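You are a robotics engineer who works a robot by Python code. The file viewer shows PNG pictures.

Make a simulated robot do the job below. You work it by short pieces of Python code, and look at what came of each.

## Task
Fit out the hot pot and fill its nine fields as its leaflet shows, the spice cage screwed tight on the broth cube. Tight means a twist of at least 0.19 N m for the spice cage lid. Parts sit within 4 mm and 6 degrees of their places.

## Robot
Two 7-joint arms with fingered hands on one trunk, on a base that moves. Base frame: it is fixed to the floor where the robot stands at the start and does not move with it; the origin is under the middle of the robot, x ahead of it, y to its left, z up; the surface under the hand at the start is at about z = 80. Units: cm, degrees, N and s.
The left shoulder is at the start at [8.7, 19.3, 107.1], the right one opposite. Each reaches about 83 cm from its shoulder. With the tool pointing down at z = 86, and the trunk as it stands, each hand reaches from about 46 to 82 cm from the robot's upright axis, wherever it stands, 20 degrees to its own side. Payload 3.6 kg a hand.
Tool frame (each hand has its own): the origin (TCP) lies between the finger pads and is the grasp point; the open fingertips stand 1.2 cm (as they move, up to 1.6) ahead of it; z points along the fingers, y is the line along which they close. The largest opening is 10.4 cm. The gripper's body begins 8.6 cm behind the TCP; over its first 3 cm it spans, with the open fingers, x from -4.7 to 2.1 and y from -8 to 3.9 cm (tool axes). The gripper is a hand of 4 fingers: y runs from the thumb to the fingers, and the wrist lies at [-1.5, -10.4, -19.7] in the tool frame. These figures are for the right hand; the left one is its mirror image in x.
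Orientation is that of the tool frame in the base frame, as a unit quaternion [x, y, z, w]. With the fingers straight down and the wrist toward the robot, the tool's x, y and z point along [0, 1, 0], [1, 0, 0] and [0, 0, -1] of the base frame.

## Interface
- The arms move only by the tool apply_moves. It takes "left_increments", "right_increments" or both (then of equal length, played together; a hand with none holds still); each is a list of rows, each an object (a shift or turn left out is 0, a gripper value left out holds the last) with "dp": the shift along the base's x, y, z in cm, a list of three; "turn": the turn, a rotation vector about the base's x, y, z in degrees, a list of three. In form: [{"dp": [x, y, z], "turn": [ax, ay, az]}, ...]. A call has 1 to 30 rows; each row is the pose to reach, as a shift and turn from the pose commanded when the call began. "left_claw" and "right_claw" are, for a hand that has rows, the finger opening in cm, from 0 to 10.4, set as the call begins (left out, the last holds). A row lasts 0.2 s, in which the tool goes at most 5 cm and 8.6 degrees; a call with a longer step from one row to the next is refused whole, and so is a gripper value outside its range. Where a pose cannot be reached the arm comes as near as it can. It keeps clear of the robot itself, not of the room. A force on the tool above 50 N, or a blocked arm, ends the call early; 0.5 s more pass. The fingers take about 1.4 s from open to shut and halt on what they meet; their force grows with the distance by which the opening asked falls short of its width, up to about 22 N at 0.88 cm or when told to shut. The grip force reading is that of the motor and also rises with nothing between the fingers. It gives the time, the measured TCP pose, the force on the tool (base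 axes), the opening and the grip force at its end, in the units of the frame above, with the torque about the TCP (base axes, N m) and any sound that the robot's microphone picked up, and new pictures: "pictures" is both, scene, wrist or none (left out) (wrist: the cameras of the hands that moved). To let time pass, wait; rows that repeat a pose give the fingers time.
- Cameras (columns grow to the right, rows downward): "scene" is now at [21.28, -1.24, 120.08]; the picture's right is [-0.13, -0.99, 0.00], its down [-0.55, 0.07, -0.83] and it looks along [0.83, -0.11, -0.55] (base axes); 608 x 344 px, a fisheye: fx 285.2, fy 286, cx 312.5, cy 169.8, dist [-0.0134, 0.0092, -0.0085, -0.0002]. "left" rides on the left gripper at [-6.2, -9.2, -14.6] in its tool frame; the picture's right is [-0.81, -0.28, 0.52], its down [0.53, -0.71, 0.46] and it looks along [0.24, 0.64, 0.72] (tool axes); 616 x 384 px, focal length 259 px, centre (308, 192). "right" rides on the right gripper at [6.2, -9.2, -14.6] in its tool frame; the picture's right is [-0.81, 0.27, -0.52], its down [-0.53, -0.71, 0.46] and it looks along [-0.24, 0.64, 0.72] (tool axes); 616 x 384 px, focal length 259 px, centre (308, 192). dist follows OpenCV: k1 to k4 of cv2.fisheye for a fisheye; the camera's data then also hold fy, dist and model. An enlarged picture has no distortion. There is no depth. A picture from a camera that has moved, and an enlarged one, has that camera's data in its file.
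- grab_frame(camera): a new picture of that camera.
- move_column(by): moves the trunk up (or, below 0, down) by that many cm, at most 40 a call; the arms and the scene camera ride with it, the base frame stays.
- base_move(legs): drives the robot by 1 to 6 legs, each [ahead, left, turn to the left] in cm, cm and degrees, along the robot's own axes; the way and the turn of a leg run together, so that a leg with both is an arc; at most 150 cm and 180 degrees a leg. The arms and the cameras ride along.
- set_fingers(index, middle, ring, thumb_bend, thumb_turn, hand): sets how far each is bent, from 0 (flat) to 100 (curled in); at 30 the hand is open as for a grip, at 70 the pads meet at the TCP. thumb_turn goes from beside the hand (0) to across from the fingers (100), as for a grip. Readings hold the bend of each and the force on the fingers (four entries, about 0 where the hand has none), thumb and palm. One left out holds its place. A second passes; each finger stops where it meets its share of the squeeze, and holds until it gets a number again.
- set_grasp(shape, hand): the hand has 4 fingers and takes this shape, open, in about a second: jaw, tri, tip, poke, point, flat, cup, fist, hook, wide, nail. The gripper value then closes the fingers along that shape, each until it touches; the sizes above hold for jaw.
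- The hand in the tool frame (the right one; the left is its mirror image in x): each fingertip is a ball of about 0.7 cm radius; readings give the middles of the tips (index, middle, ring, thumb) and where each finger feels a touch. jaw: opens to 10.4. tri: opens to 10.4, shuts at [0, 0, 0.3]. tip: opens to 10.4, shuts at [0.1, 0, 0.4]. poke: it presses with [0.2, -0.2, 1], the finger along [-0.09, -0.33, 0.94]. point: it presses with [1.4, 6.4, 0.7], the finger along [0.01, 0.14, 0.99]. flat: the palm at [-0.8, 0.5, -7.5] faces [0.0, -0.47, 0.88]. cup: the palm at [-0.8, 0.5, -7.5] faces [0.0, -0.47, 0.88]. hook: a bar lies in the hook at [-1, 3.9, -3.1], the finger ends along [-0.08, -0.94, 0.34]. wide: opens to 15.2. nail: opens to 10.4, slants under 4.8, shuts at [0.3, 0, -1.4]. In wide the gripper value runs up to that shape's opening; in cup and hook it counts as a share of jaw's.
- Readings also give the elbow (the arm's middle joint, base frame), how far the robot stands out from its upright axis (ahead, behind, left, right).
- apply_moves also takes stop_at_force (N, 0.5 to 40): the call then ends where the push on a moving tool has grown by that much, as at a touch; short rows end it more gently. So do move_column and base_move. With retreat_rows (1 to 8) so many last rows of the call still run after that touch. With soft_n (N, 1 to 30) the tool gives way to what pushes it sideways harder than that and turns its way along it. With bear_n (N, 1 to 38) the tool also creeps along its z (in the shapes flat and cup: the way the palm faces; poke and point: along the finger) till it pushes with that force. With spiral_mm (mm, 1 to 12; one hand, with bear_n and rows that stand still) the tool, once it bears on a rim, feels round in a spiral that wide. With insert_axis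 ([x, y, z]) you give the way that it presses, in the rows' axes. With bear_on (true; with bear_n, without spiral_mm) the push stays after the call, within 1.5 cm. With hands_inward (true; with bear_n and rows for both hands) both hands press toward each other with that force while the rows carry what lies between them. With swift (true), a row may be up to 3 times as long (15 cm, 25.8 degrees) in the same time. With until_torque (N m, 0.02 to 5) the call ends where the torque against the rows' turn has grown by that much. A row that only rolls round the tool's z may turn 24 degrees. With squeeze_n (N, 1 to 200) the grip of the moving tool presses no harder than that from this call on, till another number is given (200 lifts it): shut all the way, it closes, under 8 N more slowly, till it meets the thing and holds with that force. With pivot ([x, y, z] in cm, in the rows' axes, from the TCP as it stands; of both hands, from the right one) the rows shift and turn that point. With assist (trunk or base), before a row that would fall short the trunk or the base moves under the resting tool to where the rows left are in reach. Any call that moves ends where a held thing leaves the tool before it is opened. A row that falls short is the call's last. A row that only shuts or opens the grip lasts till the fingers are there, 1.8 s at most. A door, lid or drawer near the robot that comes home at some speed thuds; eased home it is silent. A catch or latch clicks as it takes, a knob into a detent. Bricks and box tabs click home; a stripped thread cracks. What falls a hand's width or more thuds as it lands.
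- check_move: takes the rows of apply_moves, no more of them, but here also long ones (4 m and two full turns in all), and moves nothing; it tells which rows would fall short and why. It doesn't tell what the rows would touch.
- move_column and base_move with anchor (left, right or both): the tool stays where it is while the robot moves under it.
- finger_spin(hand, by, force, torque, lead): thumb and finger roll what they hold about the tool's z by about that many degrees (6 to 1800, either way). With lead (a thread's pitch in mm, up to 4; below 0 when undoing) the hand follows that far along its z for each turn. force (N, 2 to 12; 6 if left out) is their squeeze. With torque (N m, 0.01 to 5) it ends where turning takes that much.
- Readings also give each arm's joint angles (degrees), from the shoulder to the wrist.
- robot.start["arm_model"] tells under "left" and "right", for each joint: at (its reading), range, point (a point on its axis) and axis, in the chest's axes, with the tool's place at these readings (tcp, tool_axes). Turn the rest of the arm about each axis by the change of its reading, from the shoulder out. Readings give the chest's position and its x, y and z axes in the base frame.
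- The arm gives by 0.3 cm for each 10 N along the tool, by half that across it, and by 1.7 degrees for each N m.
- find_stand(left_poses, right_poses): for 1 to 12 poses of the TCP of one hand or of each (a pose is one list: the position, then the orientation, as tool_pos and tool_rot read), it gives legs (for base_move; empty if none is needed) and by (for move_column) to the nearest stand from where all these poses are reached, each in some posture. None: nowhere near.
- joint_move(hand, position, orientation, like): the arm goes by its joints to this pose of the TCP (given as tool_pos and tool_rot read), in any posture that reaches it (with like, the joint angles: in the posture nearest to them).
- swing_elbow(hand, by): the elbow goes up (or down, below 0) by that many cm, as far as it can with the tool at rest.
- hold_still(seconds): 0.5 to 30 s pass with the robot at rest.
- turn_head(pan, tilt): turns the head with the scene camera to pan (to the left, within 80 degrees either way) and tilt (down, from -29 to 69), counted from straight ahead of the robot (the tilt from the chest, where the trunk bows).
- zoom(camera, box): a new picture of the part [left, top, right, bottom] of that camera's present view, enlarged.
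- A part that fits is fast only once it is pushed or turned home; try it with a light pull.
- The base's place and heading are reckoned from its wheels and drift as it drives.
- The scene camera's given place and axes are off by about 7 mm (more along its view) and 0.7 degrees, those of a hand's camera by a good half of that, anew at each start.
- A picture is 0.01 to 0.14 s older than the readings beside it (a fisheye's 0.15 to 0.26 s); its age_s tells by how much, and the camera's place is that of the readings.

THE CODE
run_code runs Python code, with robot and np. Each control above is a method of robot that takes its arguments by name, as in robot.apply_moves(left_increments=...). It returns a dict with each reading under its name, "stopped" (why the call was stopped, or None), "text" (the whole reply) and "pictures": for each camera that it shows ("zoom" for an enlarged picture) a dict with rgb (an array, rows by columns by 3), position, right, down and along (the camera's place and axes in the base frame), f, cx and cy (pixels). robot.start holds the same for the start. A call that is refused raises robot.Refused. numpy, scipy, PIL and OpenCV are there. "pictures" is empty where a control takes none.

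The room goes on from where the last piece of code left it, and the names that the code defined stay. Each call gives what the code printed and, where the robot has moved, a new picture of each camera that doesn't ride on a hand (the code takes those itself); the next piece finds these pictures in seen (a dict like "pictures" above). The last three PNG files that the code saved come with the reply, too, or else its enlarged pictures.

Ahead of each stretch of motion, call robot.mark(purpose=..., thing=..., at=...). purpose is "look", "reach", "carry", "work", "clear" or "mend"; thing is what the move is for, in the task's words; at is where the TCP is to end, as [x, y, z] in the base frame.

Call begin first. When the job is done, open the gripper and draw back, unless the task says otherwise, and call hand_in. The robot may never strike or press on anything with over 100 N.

Request:
begin()

```text
The code runs in /workdir/runs/start0.
t: 0.0
left_tool_pos: [50.16, 14.3, 106.36]
left_tool_rot: [0.707, 0.707, 0.0, 0.0]
left_ft_force: [0.4, -0.4, 0.0]
left_torque: [0.04, 0.03, -0.05]
left_finger_gap: 10.36
left_grasp_force: 0.1
left_shape: jaw
left_bend: [30.0, 30.0, 30.0, 30.0, 97.0]
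left_finger forces: [0.0, 0.0, 0.1, 0.0, 0.0, 0.1]
left_fingertips: [[-0.56, 5.76, 0.3], [1.15, 5.9, 0.39], [2.84, 5.95, 0.02], [-0.01, -5.91, 0.24]]
left_joint angles: [121.4, 39.7, -46.7, 116.5, 68.0, -115.2, 60.3]
left_elbow: [34.29, 37.55, 107.75]
right_tool_pos: [40.13, -27.46, 106.8]
right_tool_rot: [0.706, 0.708, -0.001, 0.001]
right_ft_force: [0.2, -0.2, 0.6]
right_torque: [0.03, -0.02, -0.02]
right_finger_gap: 10.36
right_grasp_force: 0.0
right_shape: jaw
right_bend: [30.0, 30.0, 30.0, 30.0, 97.0]
right_finger forces: [0.0, 0.0, 0.0, 0.0, 0.1, 0.0]
right_fingertips: [[0.68, 5.79, 0.3], [-1.11, 5.87, 0.47], [-2.72, 5.9, 0.02], [-0.01, -5.9, 0.17]]
right_joint angles: [107.2, 66.8, -20.6, 131.4, 86.7, -115.2, 51.7]
right_elbow: [22.35, -47.39, 105.86]
trunk travel left (down, up): [-30.0, 23.6]
robot x, y, heading: [0.12, 0.03, -0.2]
stands out: [57.7, 28.4, 45.1, 55.3]
chest position: [6.95, 0.01, 108.18]
chest axes: [[0.8266, 0.0, -0.5628], [0.0, 1.0, 0.0], [0.5628, 0.0, 0.8266]]
head pan, tilt: [-7.4, 33.7]
at 0 s; pictures: scene
```

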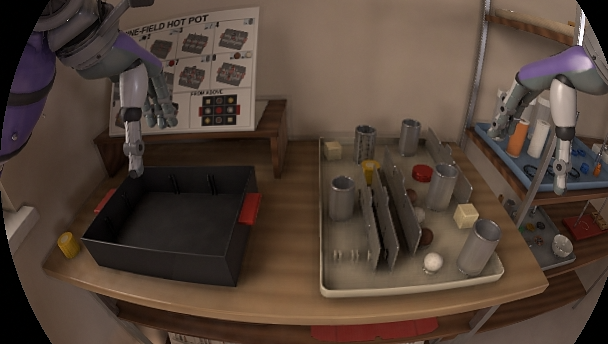

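```python
from PIL import Image
import json
def save(p,name,scale=1):
    im=Image.fromarray(p['rgb'])
    if scale!=1: im=im.resize((int(im.width*scale),int(im.height*scale)),Image.LANCZOS)
    im.save(name)
print(robot.start.keys())
print({k:v for k,v in robot.start['pictures']['scene'].items() if k!='rgb'})
print(robot.start['arm_model'])
r=robot.zoom(camera='scene',box=[100,0,280,140]); z=r['pictures']['zoom']; save(z,'a.png'); print(z['rgb'].shape,{k:v for k,v in z.items() if k!='rgb'})
r=robot.zoom(camera='scene',box=[300,110,530,310]); save(r['pictures']['zoom'],'b.png')
r=robot.zoom(camera='scene',box=[50,140,290,310]); save(r['pictures']['zoom'],'c.png')
```

```text
dict_keys(['stopped', 'text', 't', 'left_tool_pos', 'left_tool_rot', 'left_ft_force', 'left_torque', 'left_finger_gap', 'left_grasp_force', 'left_shape', 'left_bend', 'left_finger forces', 'left_fingertips', 'left_joint angles', 'left_elbow', 'right_tool_pos', 'right_tool_rot', 'right_ft_force', 'right_torque', 'right_finger_gap', 'right_grasp_force', 'right_shape', 'right_bend', 'right_finger forces', 'right_fingertips', 'right_joint angles', 'right_elbow', 'trunk travel left (down, up)', 'robot x, y, heading', 'stands out', 'chest position', 'chest axes', 'head pan, tilt', 'pictures', 'arm_model'])
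{'position': array([ 21.28,  -1.24, 120.08]), 'right': array([-0.1291, -0.9916,  0.    ]), 'down': array([-0.5495,  0.0715, -0.8324]), 'along': array([ 0.8254, -0.1074, -0.5542]), 'f': 285.2, 'cx': 312.5, 'cy': 169.8, 'fy': 286.0, 'dist': array([-0.0134,  0.0092, -0.0085, -0.0002]), 'model': 'fisheye', 'age_s': 0.226}
{'left': {'at': [121.38, 39.66, -46.68, 116.54, 67.99, -115.17, 60.32], 'range': [[-66.0, 170.0], [-23.0, 147.0], [-147.0, 147.0], [2.0, 144.0], [-164.0, 164.0], [-115.0, 115.0], [-172.0, 172.0]], 'point': [[2.0, 12.46, 0.0], [2.0, 19.26, 0.0], [8.15, 25.23, 3.75], [22.62, 37.54, 14.92], [22.0, 31.23, 22.21], [16.94, 15.83, 33.2], [22.15, 15.83, 31.44]], 'axis': [[0.0, -1.0, 0.0], [-0.5206, 0.0, 0.8538], [-0.6573, -0.6383, -0.4008], [0.7526, -0.5281, -0.3932], [0.2586, 0.7863, -0.5612], [-0.2793, -0.4953, -0.8226], [-0.9469, 0.0, 0.3215]], 'slides': [False, False, False, False, False, False, False], 'tcp': [36.67, 14.33, 22.78], 'tool_axes': [[-0.0001, 1.0, 0.0], [0.8266, 0.0001, 0.5628], [0.5628, 0.0, -0.8266]]}, 'right': {'at': [107.21, 66.83, -20.64, 131.35, 86.73, -115.17, 51.69], 'range': [[-66.0, 170.0], [-23.0, 147.0], [-147.0, 147.0], [2.0, 144.0], [-164.0, 164.0], [-115.0, 115.0], [-172.0, 172.0]], 'point': [[2.0, -12.46, 0.0], [2.0, -19.26, 0.0], [5.52, -27.87, 1.09], [13.82, -47.54, 6.52], [12.65, -42.73, 14.82], [8.26, -28.79, 27.86], [13.48, -28.8, 26.11]], 'axis': [[0.0, -1.0, 0.0], [0.2958, 0.0, -0.9552], [0.3759, -0.9193, 0.1164], [-0.9261, -0.3682, 0.0822], [-0.2238, 0.7115, 0.6661], [0.2505, -0.6185, 0.7448], [0.9476, -0.0007, -0.3193]], 'slides': [False, False, False, False, False, False, False], 'tcp': [28.02, -27.32, 17.48], 'tool_axes': [[0.0001, 1.0, -0.002], [0.8253, 0.001, 0.5646], [0.5646, -0.0017, -0.8253]]}}
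(608, 608, 3) {'position': array([ 21.28,  -1.24, 120.08]), 'right': array([-0.1291, -0.9916,  0.    ]), 'down': array([-0.5495,  0.0715, -0.8324]), 'along': array([ 0.8254, -0.1074, -0.5542]), 'f': 601.3, 'cx': 677.0, 'cy': 605.2, 'age_s': 0.226}
at 0 s; pictures: a.png, b.png, c.png
```

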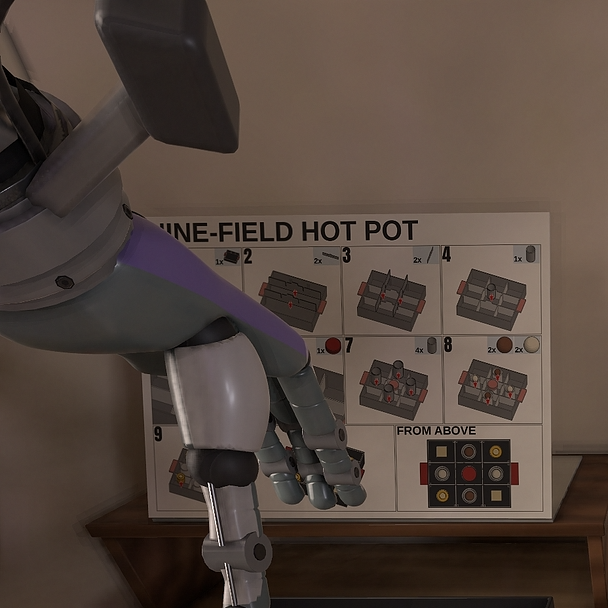

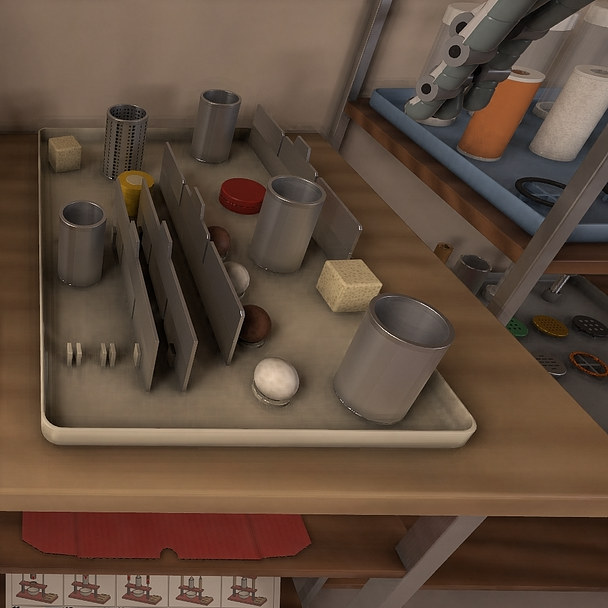

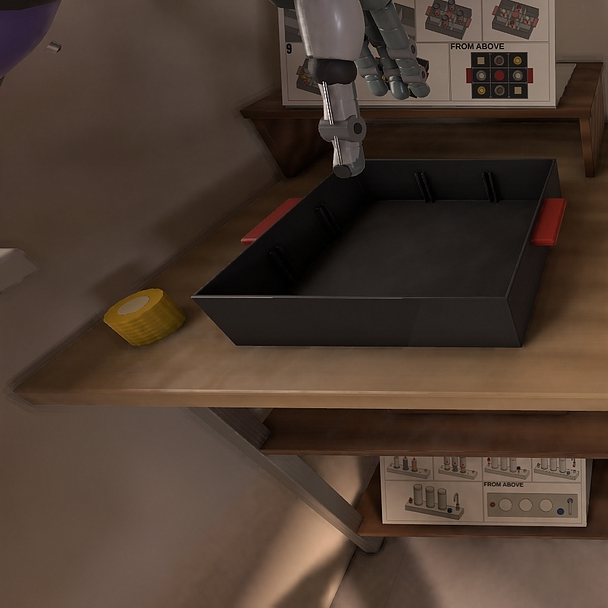

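```python
def info(p): return {k:(np.round(v,4).tolist() if isinstance(v,np.ndarray) else v) for k,v in p.items() if k!='rgb'}
L0=robot.grab_frame(camera='left')['pictures']['left']; save(L0,'a.png',1.5); print(info(L0))
R0=robot.grab_frame(camera='right')['pictures']['right']; save(R0,'b.png',1.5); print(info(R0))
r=robot.zoom(camera='scene',box=[165,15,265,135]); save(r['pictures']['zoom'],'c.png',1.5)
```

```text
{'position': [40.86, 8.11, 121.01], 'right': [-0.2749, -0.8102, -0.5177], 'down': [-0.7138, 0.5326, -0.4546], 'along': [0.6441, 0.2446, -0.7248], 'f': 259.2, 'cx': 308.0, 'cy': 192.0, 'age_s': 0.045}
{'position': [30.77, -21.03, 121.65], 'right': [0.2753, -0.8096, 0.5184], 'down': [-0.712, -0.5341, -0.4559], 'along': [0.6459, -0.2436, -0.7234], 'f': 259.2, 'cx': 308.0, 'cy': 192.0, 'age_s': 0.041}
at 0 s; pictures: a.png, b.png, c.png
```

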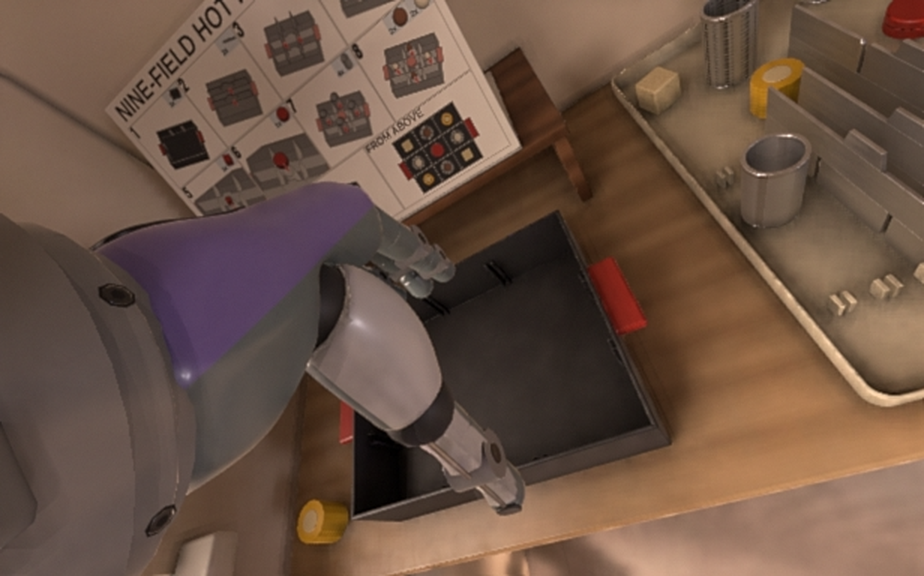

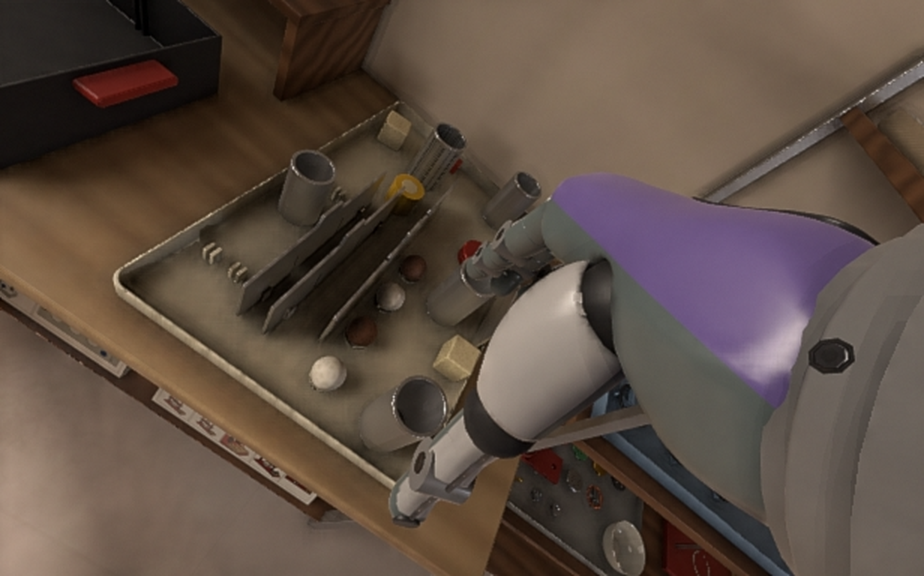

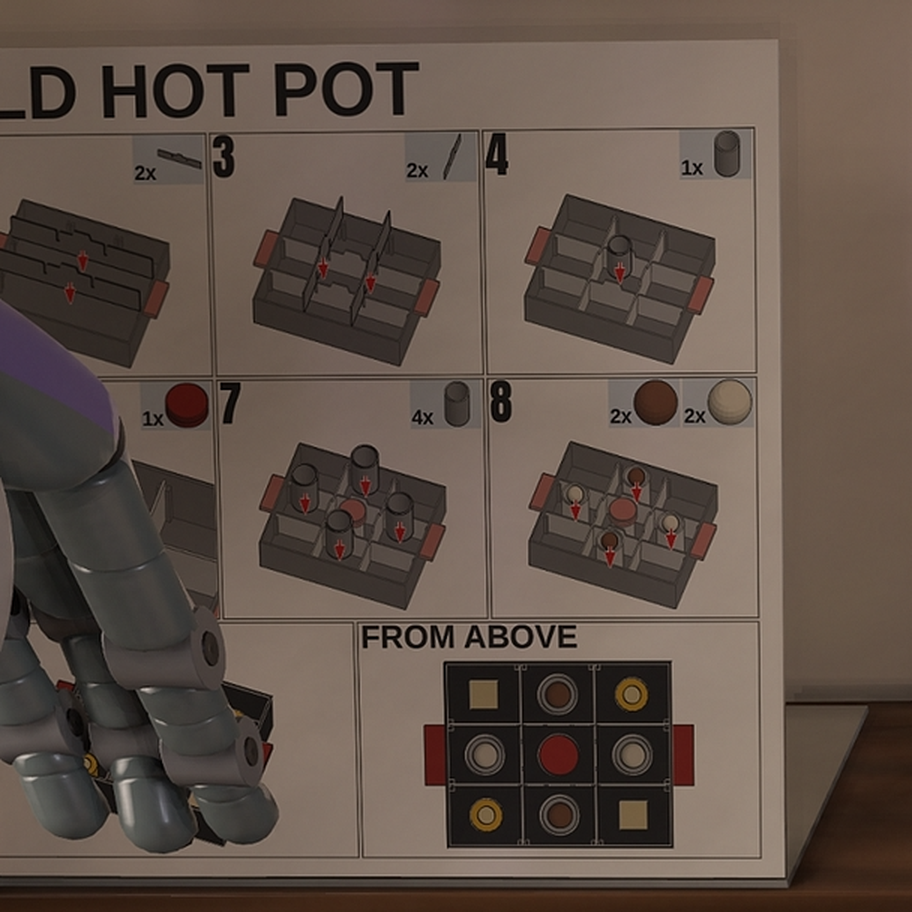

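```python
r=robot.zoom(camera='left',box=[60,0,260,160]); save(r['pictures']['zoom'],'a.png',1.6)
r=robot.zoom(camera='right',box=[170,50,370,230]); save(r['pictures']['zoom'],'b.png',1.6)
r=robot.zoom(camera='left',box=[400,0,616,240]); save(r['pictures']['zoom'],'c.png',1.6)
```

```text
at 0 s; pictures: a.png, b.png, c.png
```

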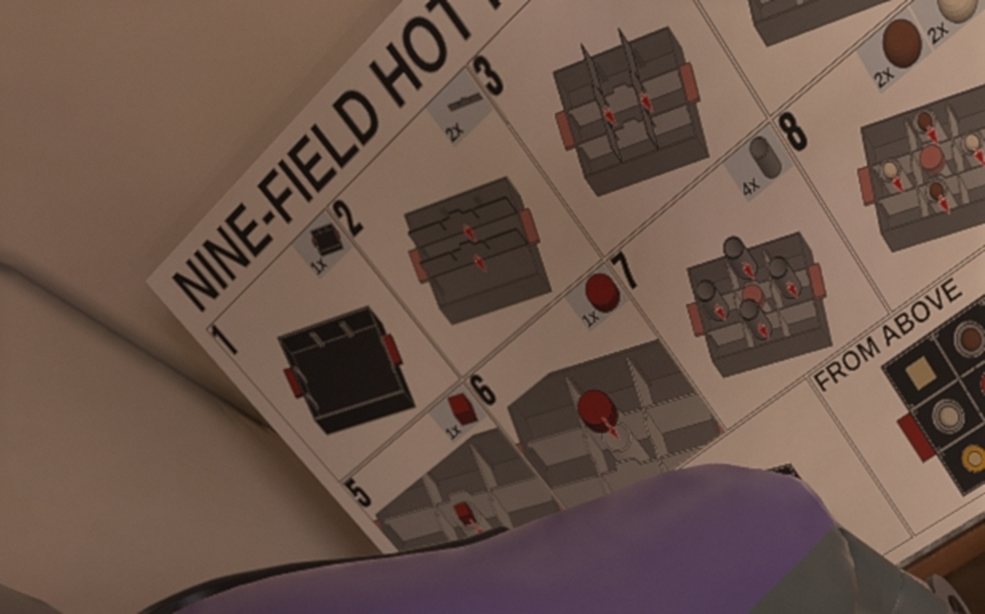

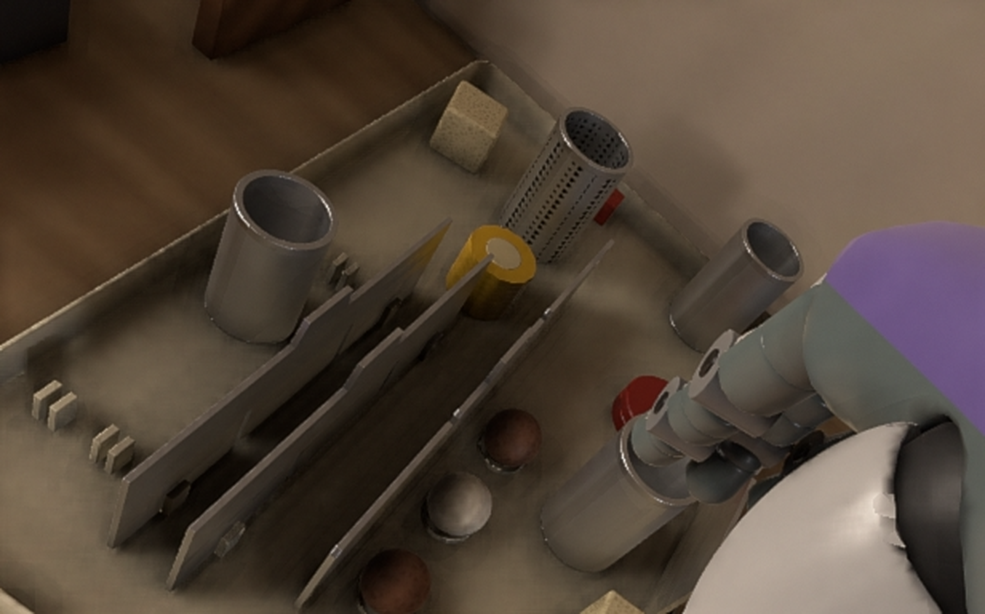

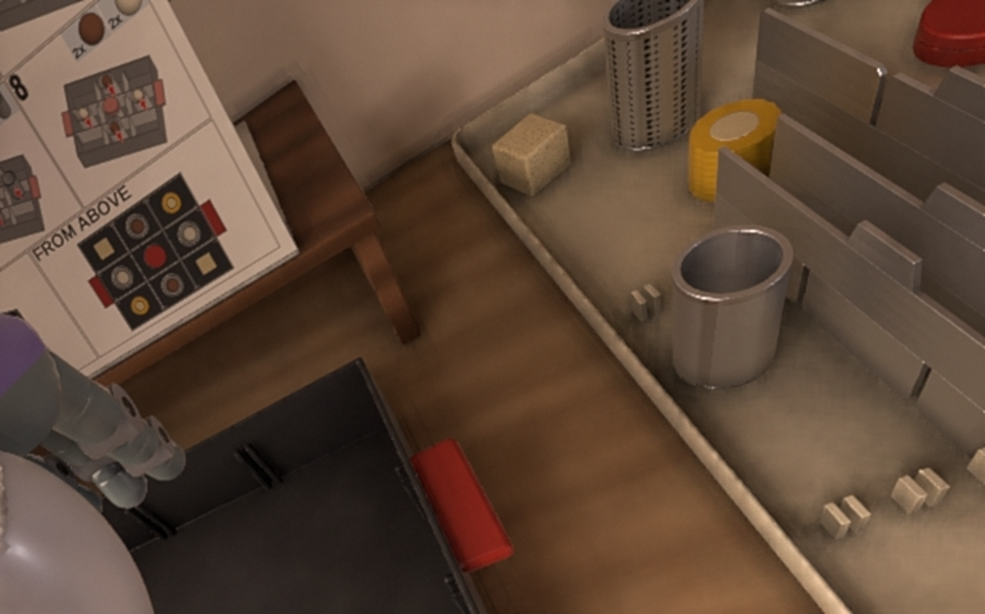

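```python
import cv2
from scipy.spatial.transform import Rotation as Rot
PIC={}
def zoom(cam,box,name,out=None,scale=1.5,gamma=0.75):
    p=robot.zoom(camera=cam,box=[float(b) for b in box])['pictures']['zoom']; PIC[name]=p
    if out: show(name,out,scale,gamma)
    return p
def show(name,out,scale=1.5,gamma=0.75):
    a=PIC[name]['rgb']; a=(255*(a/255.)**gamma).astype(np.uint8)
    a=cv2.resize(a,None,fx=scale,fy=scale,interpolation=cv2.INTER_CUBIC)
    Image.fromarray(a).save(out)
PIC['S0']=robot.start['pictures']['scene']; PIC['L0']=L0; PIC['R0']=R0
zoom('scene',[315,110,445,220],'s0_far','a.png')
zoom('scene',[315,190,445,300],'s0_near','b.png')
zoom('scene',[395,115,515,290],'s0_right','c.png')
for k in ['s0_far','s0_near','s0_right']: print(k,PIC[k]['rgb'].shape,info(PIC[k]))
```

```text
s0_far (608, 608, 3) {'position': [21.28, -1.24, 120.08], 'right': [-0.1291, -0.9916, 0.0], 'down': [-0.5495, 0.0715, -0.8324], 'along': [0.8254, -0.1074, -0.5542], 'f': 1210.2, 'cx': -10.8, 'cy': 326.8, 'age_s': 0.226}
s0_near (608, 608, 3) {'position': [21.28, -1.24, 120.08], 'right': [-0.1291, -0.9916, 0.0], 'down': [-0.5495, 0.0715, -0.8324], 'along': [0.8254, -0.1074, -0.5542], 'f': 1129.2, 'cx': -10.1, 'cy': -38.8, 'age_s': 0.226}
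s0_right (608, 608, 3) {'position': [21.28, -1.24, 120.08], 'right': [-0.1291, -0.9916, 0.0], 'down': [-0.5495, 0.0715, -0.8324], 'along': [0.8254, -0.1074, -0.5542], 'f': 763.1, 'cx': -170.5, 'cy': 181.4, 'age_s': 0.226}
at 0 s; pictures: a.png, b.png, c.png
```

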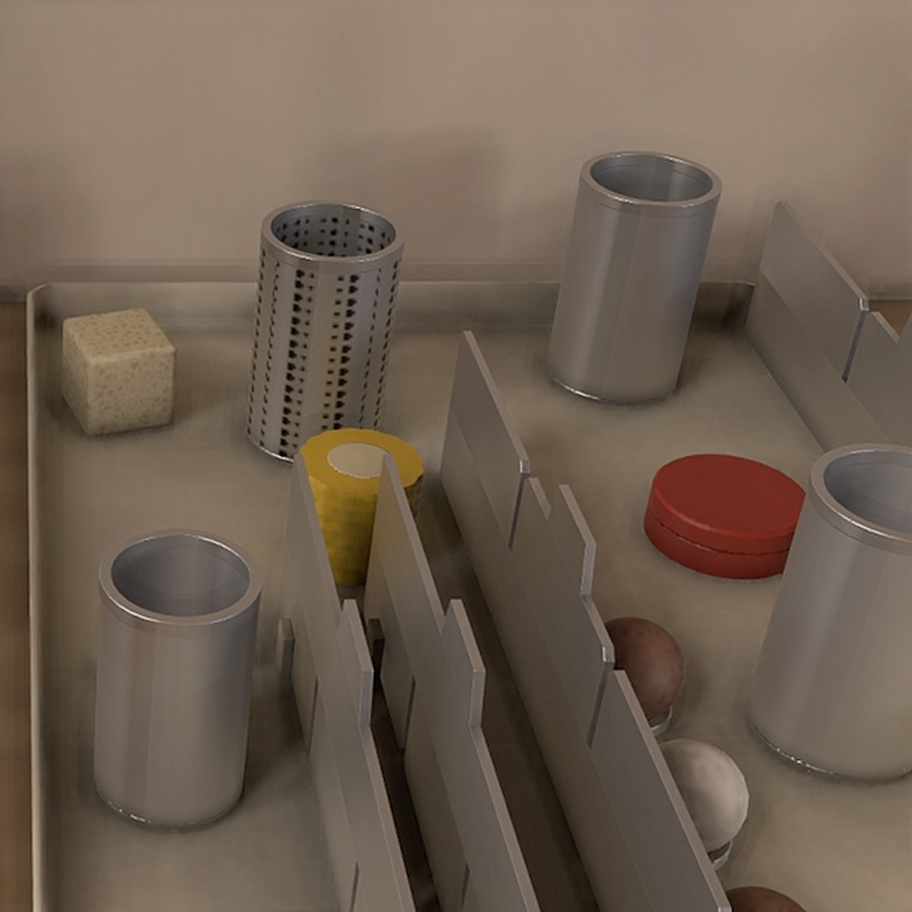

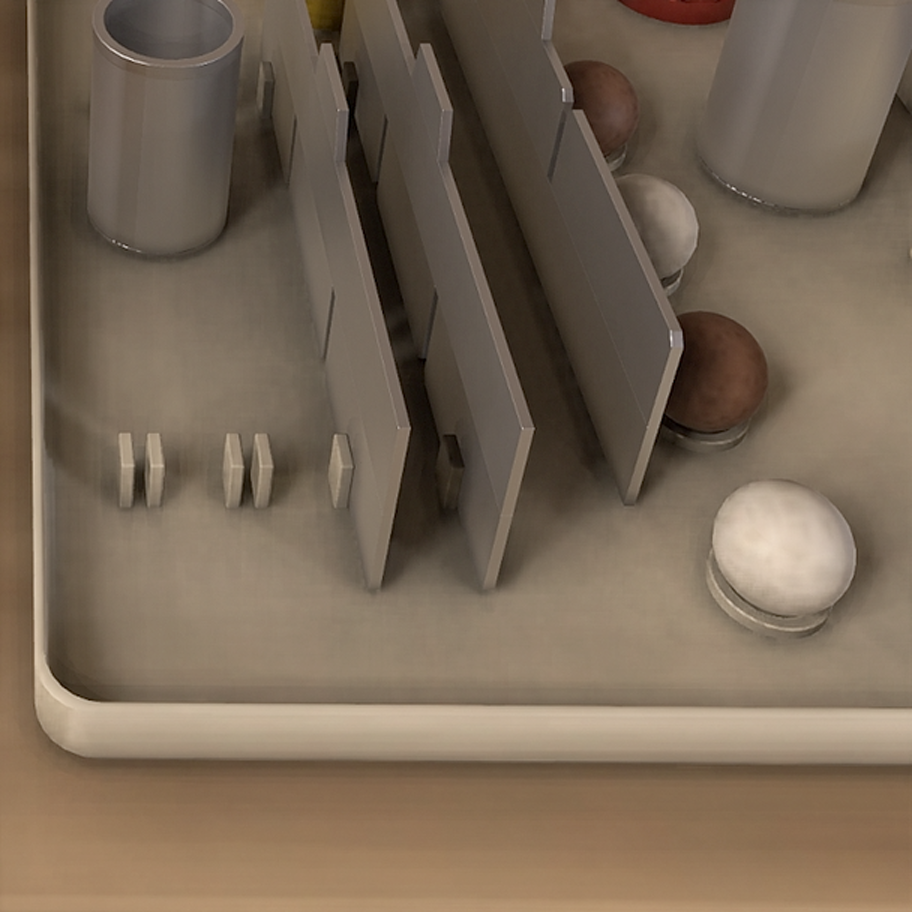

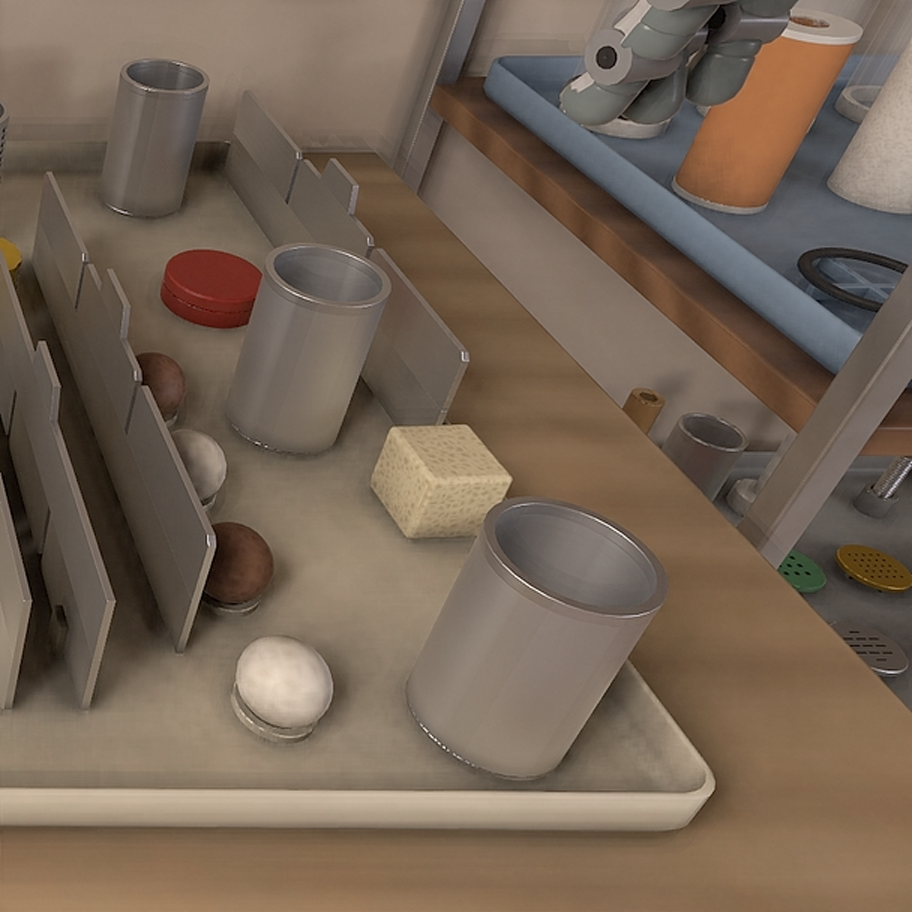

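```python
zoom('scene',[150,150,270,250],'s0_potfar','a.png',gamma=0.5)
zoom('scene',[70,160,190,280],'s0_potleft','b.png',gamma=0.5)
zoom('left',[270,130,460,330],'l0_pot','c.png',gamma=0.5,scale=1.8)
for k in ['s0_potfar','s0_potleft','l0_pot']: print(k,PIC[k]['rgb'].shape,info(PIC[k]))
```

```text
s0_potfar (608, 608, 3) {'position': [21.28, -1.24, 120.08], 'right': [-0.1291, -0.9916, 0.0], 'down': [-0.5495, 0.0715, -0.8324], 'along': [0.8254, -0.1074, -0.5542], 'f': 1181.9, 'cx': 785.9, 'cy': 156.9, 'age_s': 0.226}
s0_potleft (608, 608, 3) {'position': [21.28, -1.24, 120.08], 'right': [-0.1291, -0.9916, 0.0], 'down': [-0.5495, 0.0715, -0.8324], 'along': [0.8254, -0.1074, -0.5542], 'f': 762.2, 'cx': 958.0, 'cy': 104.7, 'age_s': 0.226}
l0_pot (384, 616, 3) {'position': [40.86, 8.11, 121.01], 'right': [-0.2749, -0.8102, -0.5177], 'down': [-0.7138, 0.5326, -0.4546], 'along': [0.6441, 0.2446, -0.7248], 'f': 497.7, 'cx': 198.6, 'cy': 119.0, 'age_s': 0.045}
at 0 s; pictures: a.png, b.png, c.png
```

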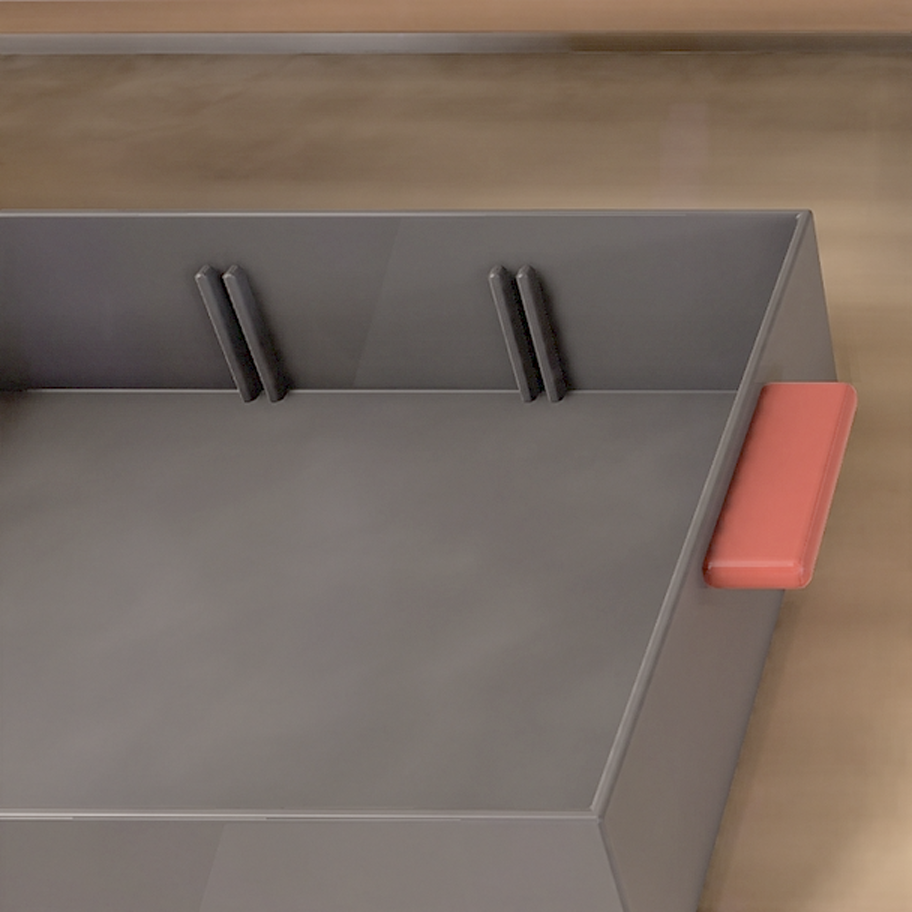

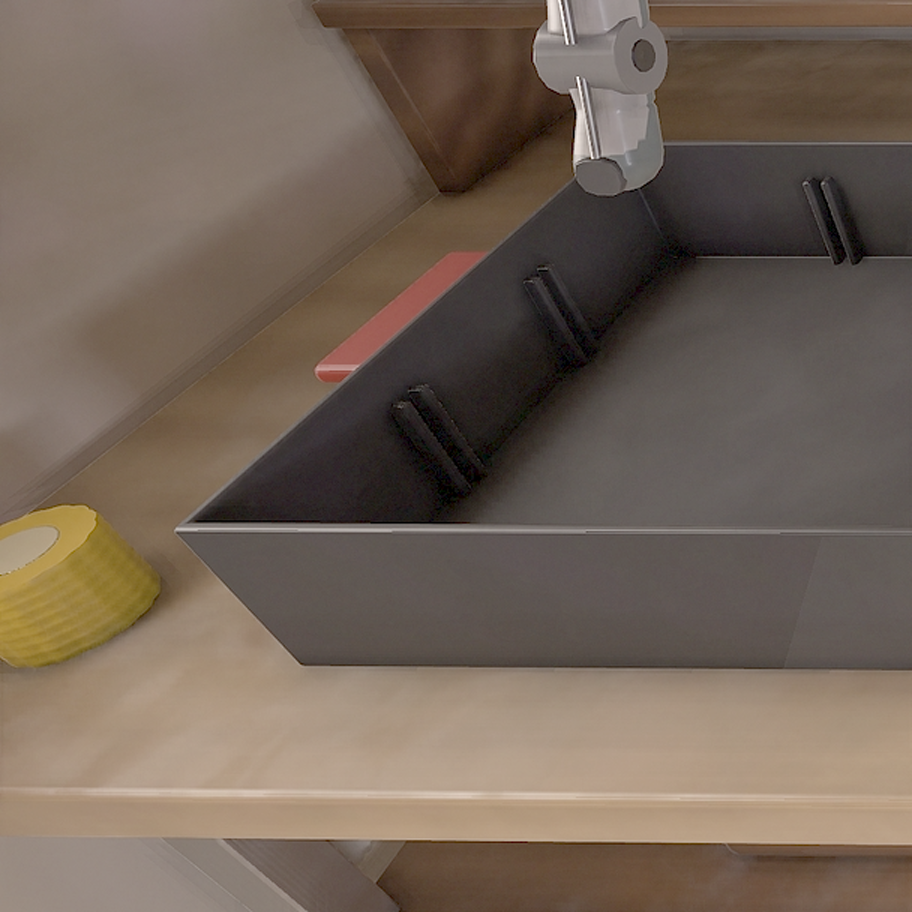

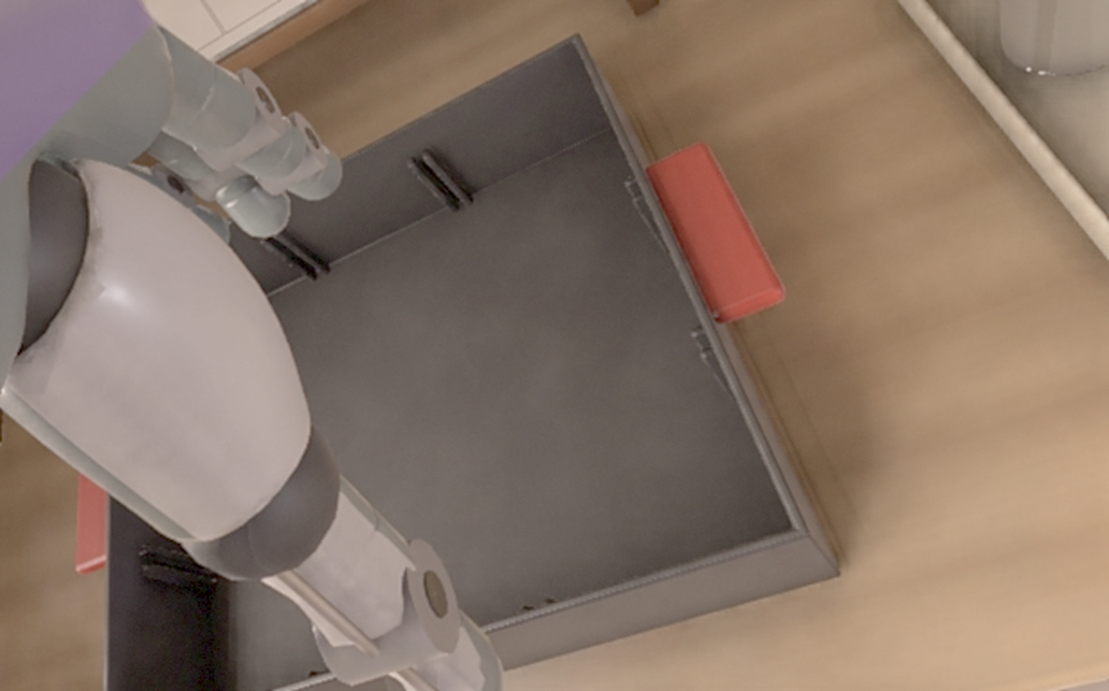

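```python
def ray(p,u,v):
    x=(u-p['cx'])/p['f']; y=(v-p['cy'])/p.get('fy',p['f'])
    if p.get('model')=='fisheye':
        q=cv2.fisheye.undistortPoints(np.array([[[x,y]]],float),np.eye(3),np.array(p['dist'],float))[0,0]; x,y=q
    d=x*p['right']+y*p['down']+p['along']; return np.array(p['position'],float),d/np.linalg.norm(d)
def proj(p,X):
    X=np.atleast_2d(X)-p['position']; c=np.c_[X@p['right'],X@p['down'],X@p['along']]
    xy=c[:,:2]/c[:,2:3]
    if p.get('model')=='fisheye':
        xy=cv2.fisheye.distortPoints(xy[None].astype(float),np.eye(3),np.array(p['dist'],float))[0]
    return np.c_[xy[:,0]*p['f']+p['cx'],xy[:,1]*p.get('fy',p['f'])+p['cy']]
def px(name,u,v,s=1.5): return (name,(u+0.5)/s-0.5,(v+0.5)/s-0.5)
def onz(o,z):
    c,d=ray(PIC[o[0]],o[1],o[2]); return c+d*(z-c[2])/d[2]
def tri(obs):
    A=np.zeros((3,3));b=np.zeros(3);rs=[ray(PIC[o[0]],o[1],o[2]) for o in obs]
    for c,d in rs:
        M=np.eye(3)-np.outer(d,d);A+=M;b+=M@c
    X=np.linalg.solve(A,b); return X,[round(float(np.linalg.norm(np.cross(X-c,d))),2) for c,d in rs]
np.set_printoptions(precision=2,suppress=True,linewidth=160)
print('FR top',tri([px('s0_potfar',810,210),px('l0_pot',578,35,1.8)]))
print('NR top',tri([px('s0_potfar',600,820),px('l0_pot',807,536,1.8)]))
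print('NL top',tri([px('s0_potleft',176,531),px('L0',352,519)]))
print('rib',tri([px('s0_potfar',527,266),px('l0_pot',428,150,1.8)]))
print('rib bot',tri([px('s0_potfar',556,402),px('l0_pot',470,203,1.8)]))
print('handle',tri([px('s0_potfar',852,384),px('l0_pot',706,144,1.8)]))
print('NL bot',onz(px('s0_potleft',302,665),80), 'NR bot', onz(px('l0_pot',839,576,1.8),80))
zoom('left',[400,0,616,240],'l0_tray'); zoom('right',[170,50,370,230],'r0_tray')
print('div1 far top',tri([px('s0_far',300,455),px('l0_tray',720,150,1.6),px('r0_tray',448,218,1.6)]))
print('div2 far top',tri([px('s0_far',388,456),px('l0_tray',781,115,1.6),px('r0_tray',491,254,1.6)]))
print('div3 far top',tri([px('s0_far',467,332),px('l0_tray',765,10,1.6),px('r0_tray',611,240,1.6)]))
print('div1 near top',tri([px('s0_near',404,428),px('r0_tray',126,481,1.6)]))
print('div1 near bot',tri([px('s0_near',373,590),px('r0_tray',113,546,1.6)]))
print('div2 near top',tri([px('s0_near',528,428),px('r0_tray',190,525,1.6)]))
print('div2 near bot',tri([px('s0_near',488,590),px('r0_tray',172,588,1.6)]))
print('div3 near top',tri([px('s0_near',675,335),px('r0_tray',333,550,1.6)]))
print('div3 near bot',tri([px('s0_near',630,504),px('r0_tray',300,607,1.6)]))
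print('cup1 top',tri([px('s0_far',181,575),px('l0_tray',733,263,1.6),px('r0_tray',284,208,1.6)]))
print('cage top',tri([px('s0_far',333,231),px('r0_tray',596,139,1.6)]))
print('cup2 top',tri([px('s0_far',651,178),px('r0_tray',773,250,1.6)]))
print('corn top',tri([px('s0_far',359,459),px('l0_tray',734,126,1.6),px('r0_tray',503,252,1.6)]))
```

```text
FR top (array([73.22,  5.03, 87.1 ]), [0.4, 0.4])
NR top (array([48.4 ,  8.64, 87.14]), [0.37, 0.37])
NL top (array([52.86, 39.5 , 87.02]), [0.23, 0.23])
rib (array([73.85, 14.81, 85.34]), [0.3, 0.3])
rib bot (array([74.08, 15.08, 79.17]), [0.34, 0.34])
handle (array([63.97,  3.44, 86.68]), [0.38, 0.38])
NL bot [52.06 38.19 80.  ] NR bot [48.07  8.95 80.  ]
div1 far top (array([ 70.69, -17.5 ,  87.41]), [0.8, 0.53, 0.34])
div2 far top (array([ 70.34, -20.51,  87.39]), [0.71, 0.44, 0.32])
div3 far top (array([ 78.35, -26.15,  87.27]), [0.73, 0.47, 0.31])
div1 near top (array([ 46.52, -14.24,  88.93]), [0.23, 0.23])
div1 near bot (array([ 46.65, -14.3 ,  82.76]), [0.3, 0.3])
div2 near top (array([ 46.07, -16.98,  89.13]), [0.3, 0.3])
div2 near bot (array([ 46.26, -17.17,  82.78]), [0.3, 0.3])
div3 near top (array([ 48.25, -21.72,  89.1 ]), [0.19, 0.19])
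div3 near bot (array([ 48.4 , -22.01,  82.58]), [0.28, 0.28])
cup1 top (array([ 62.5 , -11.6 ,  89.07]), [0.72, 0.45, 0.33])
cage top (array([ 79.78, -21.64,  91.37]), [0.24, 0.24])
cup2 top (array([ 82.42, -35.09,  91.4 ]), [0.11, 0.11])
corn top (array([ 73.96, -20.94,  84.9 ]), [0.7, 0.46, 0.31])
at 0 s; pictures: 017_zoom.png, 018_zoom.png
```

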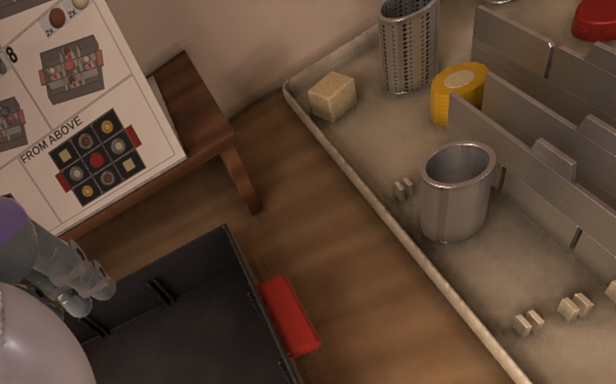

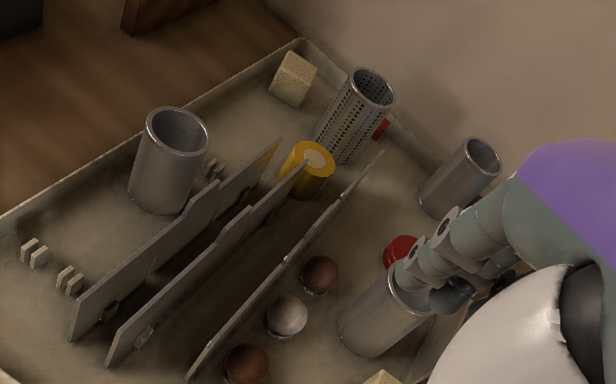

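```python
R0m=np.array([[0,1,0],[1,0,0],[0,0,-1.]]).T
def RY(yaw,tx=0,ty=0):
    return Rot.from_euler('z',yaw,degrees=True)*Rot.from_matrix(R0m)*Rot.from_euler('xy',[tx,ty],degrees=True)
def P7(p,R): return [float(x) for x in p]+[float(x) for x in R.as_quat()]
print('div4',onz(px('s0_right',247,92),87.5),onz(px('s0_right',465,355),87.5))
print('cup3',onz(px('s0_right',328,275),89.5),'cup4',onz(px('s0_right',576,556),89.5),'lid',onz(px('s0_far',729,495),82.5))
print('corn2',onz(px('S0',67,238,1),84))
print('tray',[onz(px('S0',u,v,1),82) for u,v in [(320,138),(321,293),(503,284)]],'edge',[onz(px('S0',u,v,1),80) for u,v in [(43,268),(300,316),(548,285)]])
T=-7.8
poses=dict(div3=P7([63.5,-24,88],RY(T+90)),div4=P7([73,-41,88],RY(T+90)),div1=P7([58.5,-16,88],RY(T+90)),
 pl1=P7([67,22,87],RY(T)),pl2=P7([59,23,87],RY(T)),pc1=P7([63.7,27.4,87],RY(T+90)),pc2=P7([62.3,17,87],RY(T+90)),
 cage=P7([80,-21.6,88],RY(0)),cup2=P7([82.4,-35,88],RY(0)),cube=P7([85,-25,82],RY(0)),cup4=P7([45,-32,88],RY(30)),fl=P7([72.5,31,83],RY(T+90)))
for k,v in poses.items():
    r=robot.find_stand(right_poses=[v]); print(k,r['text'][:200])
r=robot.find_stand(right_poses=list(poses.values())); print(r)
```

```text
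div4 [ 87.15 -43.9   87.5 ] [ 58.64 -39.77  87.5 ]
cup3 [ 62.98 -34.93  89.5 ] cup4 [ 45.22 -33.81  89.5 ] lid [ 73.37 -35.97  82.5 ]
corn2 [55.72 47.37 84.  ]
tray [array([ 94.21, -12.93,  82.  ]), array([44.34, -5.55, 82.  ]), array([ 38.15, -36.95,  82.  ])] edge [array([49.57, 55.85, 80.  ]), array([41.73, -1.99, 80.  ]), array([ 34.69, -49.57,  80.  ])]
div3 legs: [[7.5, -7.5, 0.0]]
by: 0.0
div4 legs: [[15.0, -22.5, 0.0], [0.0, 0.0, 15.0]]
by: 0.0
div1 legs: [[7.5, 0.0, 0.0]]
by: 0.0
pl1 legs: [[7.5, 15.0, 0.0]]
by: 0.0
pl2 legs: [[7.5, 15.0, 0.0]]
by: 0.0
pc1 legs: [[15.0, 15.0, 0.0]]
by: 0.0
pc2 legs: [[15.0, 0.0, 0.0]]
by: 0.0
cage legs: [[15.0, 0.0, 0.0]]
by: 0.0
cup2 legs: [[15.0, -15.0, 0.0]]
by: 0.0
cube legs: [[15.0, 0.0, 0.0], [0.0, 0.0, 15.0]]
by: 0.0
cup4 legs: []
by: 0.0
fl legs: [[22.5, 15.0, 0.0]]
by: 0.0
{'stopped': None, 'text': 'legs: [[15.0, 0.0, 0.0], [0.0, 0.0, 30.0]]\nby: 0.0', 'legs': [[15.0, 0.0, 0.0], [0.0, 0.0, 30.0]], 'by': 0.0, 'pictures': {}}
at 0 s; pictures: scene
```

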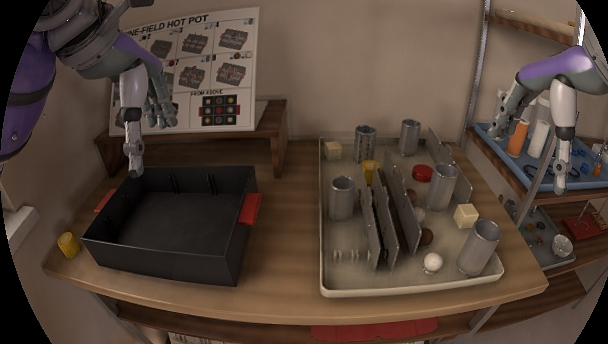

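```python
from scipy.optimize import least_squares
AM=robot.start['arm_model']
def rod(a,t):
    a=a/np.linalg.norm(a);K=np.array([[0,-a[2],a[1]],[a[2],0,-a[0]],[-a[1],a[0],0]]);return np.eye(3)+np.sin(t)*K+(1-np.cos(t))*K@K
AMn={h:dict(at=np.array(AM[h]['at']),pt=np.array(AM[h]['point']),ax=np.array(AM[h]['axis']),tcp=np.array(AM[h]['tcp']),R=np.array(AM[h]['tool_axes']).T,rg=np.array(AM[h]['range'])) for h in AM}
def fk(h,q,full=False):
    m=AMn[h];R=np.eye(3);t=np.zeros(3);pts=[];axs=[]
    for i in range(7):
        pts.append(R@m['pt'][i]+t);axs.append(R@m['ax'][i])
        Ri=rod(m['ax'][i],np.radians(q[i]-m['at'][i]));ti=m['pt'][i]-Ri@m['pt'][i]
        t=R@ti+t;R=R@Ri
    if full: return R@m['tcp']+t,R@m['R'],np.array(pts),np.array(axs)
    return R@m['tcp']+t,R@m['R']
def chest(r): return np.array(r['chest position']),np.array(r['chest axes']).T
C0=chest(robot.start)
def stand(C,x,y,yaw,dz=0):
    Rz=Rot.from_euler('z',yaw,degrees=True).as_matrix(); return Rz@C[0]+np.array([x,y,dz]),Rz@C[1]
def ik(h,C,p,R,q0=None,marg=3,it=60):
    m=AMn[h];pc=C[1].T@(np.array(p)-C[0]);Rc=C[1].T@R.as_matrix()
    q=np.array(m['at'] if q0 is None else q0,float);lo=m['rg'][:,0]+marg;hi=m['rg'][:,1]-marg;q=np.clip(q,lo,hi)
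    def res(q):
        t,Rr=fk(h,q);return np.r_[t-pc,20*Rot.from_matrix(Rr@Rc.T).as_rotvec()]
    def jac(q):
        t,Rr,pts,axs=fk(h,q,True);return np.radians(1)*np.r_[np.cross(axs,t-pts).T,20*axs.T]
    s=least_squares(res,np.clip(q,lo+1e-3,hi-1e-3),jac,bounds=(lo,hi),max_nfev=it)
    return s.x,np.linalg.norm(s.fun)
print(C0[1]@fk('right',AMn['right']['at'])[0]+C0[0])
tests={k:(v[:3],Rot.from_quat(v[3:])) for k,v in poses.items()}
for st in [(0,0,0,0),(5,0,0,0),(10,0,0,0),(10,0,15,0),(10,0,30,0),(5,0,30,0),(15,0,30,0),(10,0,30,-8),(10,0,30,8)]:
    C=stand(C0,*st);print(st,{k:round(float(ik('right',C,*v)[1]),1) for k,v in tests.items()})
for k in ['div3','pl1','pc1']:
    p,R=tests[k]; cur=np.array(robot.start['right_tool_pos']);Rc=Rot.from_quat(robot.start['right_tool_rot'])
    print(k,robot.check_move(right_increments=[dict(dp=list(map(float,np.array(p)-cur)),turn=list(map(float,(R*Rc.inv()).as_rotvec(degrees=True))))])['text'])
```

```text
[ 39.95 -27.31 106.86]
(0, 0, 0, 0) {'div3': 0.6, 'div4': 7.9, 'div1': 0.2, 'pl1': 3.4, 'pl2': 1.6, 'pc1': 4.3, 'pc2': 1.7, 'cage': 0.6, 'cup2': 3.9, 'cube': 4.7, 'cup4': 2.6, 'fl': 11.2}
(5, 0, 0, 0) {'div3': 0.0, 'div4': 5.0, 'div1': 0.0, 'pl1': 1.6, 'pl2': 0.4, 'pc1': 1.8, 'pc2': 0.4, 'cage': 0.0, 'cup2': 0.4, 'cube': 1.0, 'cup4': 0.0, 'fl': 8.3}
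(10, 0, 0, 0) {'div3': 0.3, 'div4': 2.1, 'div1': 0.1, 'pl1': 0.3, 'pl2': 0.0, 'pc1': 0.0, 'pc2': 0.0, 'cage': 0.0, 'cup2': 0.2, 'cube': 0.0, 'cup4': 0.3, 'fl': 5.6}
(10, 0, 15, 0) {'div3': 1.3, 'div4': 0.5, 'div1': 0.0, 'pl1': 0.0, 'pl2': 0.0, 'pc1': 0.1, 'pc2': 0.0, 'cage': 0.3, 'cup2': 2.9, 'cube': 0.4, 'cup4': 0.0, 'fl': 2.5}
(10, 0, 30, 0) {'div3': 0.0, 'div4': 0.1, 'div1': 0.0, 'pl1': 0.0, 'pl2': 0.0, 'pc1': 0.0, 'pc2': 0.0, 'cage': 1.4, 'cup2': 0.3, 'cube': 1.3, 'cup4': 5.0, 'fl': 1.1}
(5, 0, 30, 0) {'div3': 0.0, 'div4': 2.7, 'div1': 0.0, 'pl1': 0.0, 'pl2': 0.0, 'pc1': 0.1, 'pc2': 0.0, 'cage': 1.1, 'cup2': 2.0, 'cube': 2.9, 'cup4': 2.4, 'fl': 2.1}
(15, 0, 30, 0) {'div3': 0.0, 'div4': 0.0, 'div1': 0.0, 'pl1': 0.0, 'pl2': 0.0, 'pc1': 0.0, 'pc2': 0.0, 'cage': 0.9, 'cup2': 0.0, 'cube': 0.4, 'cup4': 7.8, 'fl': 0.2}
(10, 0, 30, -8) {'div3': 0.0, 'div4': 0.5, 'div1': 0.0, 'pl1': 0.0, 'pl2': 0.0, 'pc1': 0.0, 'pc2': 0.0, 'cage': 0.7, 'cup2': 0.5, 'cube': 1.2, 'cup4': 1.3, 'fl': 0.4}
(10, 0, 30, 8) {'div3': 0.0, 'div4': 2.0, 'div1': 0.0, 'pl1': 0.0, 'pl2': 0.0, 'pc1': 0.0, 'pc2': 0.2, 'cage': 0.4, 'cup2': 1.1, 'cube': 1.1, 'cup4': 0.0, 'fl': 1.3}
div3 every row is in reach
right fingertips at the last pose, as now bent (base frame): [[63.6, -18.0, 87.8], [65.3, -18.2, 87.7], [67.0, -18.4, 88.1], [62.6, -29.7, 87.8]]
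pl1 right hand would fall short: row 1 (row 1: the arm would meet the other arm; short by 15.6 cm and 2.0 degrees; no clear posture reaches the last pose from here; it does with the base 0.0 cm ahead and 10.0 to the left and the trunk moved by -15.0; it does with the tool turned by [18.0, -24.0, 0.0] degrees about the base axes; with assist the robot looks for a place from which the rows are in reach)
right fingertips at the last pose, as now bent (base frame): [[72.7, 21.9, 86.8], [72.6, 20.2, 86.7], [72.3, 18.6, 87.1], [61.0, 23.0, 86.8]]
pc1 right hand would fall short: row 1 (row 1: the arm would meet the other arm; short by 10.9 cm and 15.0 degrees; no clear posture reaches the last pose from here; it does with the base 14.1 cm ahead and 14.1 to the left; with assist the robot looks for a place from which the rows are in reach)
right fingertips at the last pose, as now bent (base frame): [[63.8, 33.4, 86.8], [65.5, 33.2, 86.7], [67.2, 33.0, 87.1], [62.8, 21.7, 86.8]]
at 0 s; pictures: scene
```

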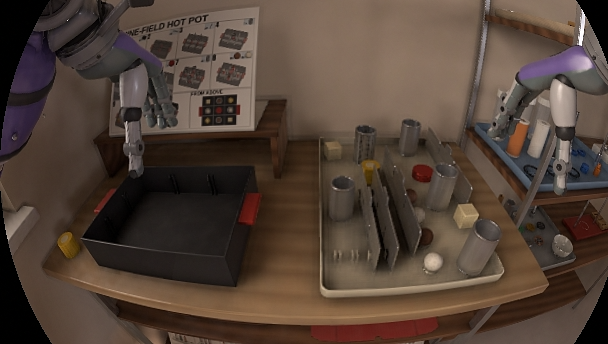

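```python
ST={}
def keep(r,name=None):
    global cur
    cur={k:v for k,v in r.items() if k not in('pictures',)}
    if name: ST[name]=cur
    return r
cur=None; keep(robot.start,'S0')
# full-resolution tiles of the start views, for later calibration
def tiles(cam,tag,boxes):
    for i,b in enumerate(boxes):
        PIC[f'{tag}_{i}']=robot.zoom(camera=cam,box=[float(x) for x in b])['pictures']['zoom']
tiles('scene','s0t',[[x,y,x+110,y+110] for y in (10,110,210) for x in (60,160,260,360,450)])
tiles('left','l0t',[[x,y,x+205,y+128] for y in (0,128,256) for x in (0,205,410)])
tiles('right','r0t',[[x,y,x+205,y+128] for y in (0,128,256) for x in (0,205,410)])
robot.mark(purpose='look',thing='floor between base and table',at=robot.start['right_tool_pos'])
r=keep(robot.turn_head(pan=-7.4,tilt=69),'S1'); PIC['S1']=r['pictures']['scene']; print(info(PIC['S1'])); show('S1','a.png',2,0.7)
```

```text
{'position': [17.64, -0.76, 115.19], 'right': [-0.1291, -0.9916, 0.0], 'down': [-0.9244, 0.1203, -0.3619], 'along': [0.3589, -0.0467, -0.9322], 'f': 285.2, 'cx': 312.5, 'cy': 169.8, 'fy': 286.0, 'dist': [-0.0134, 0.0092, -0.0085, -0.0002], 'model': 'fisheye', 'age_s': 0.231}
at 1 s; pictures: scene, a.png
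```

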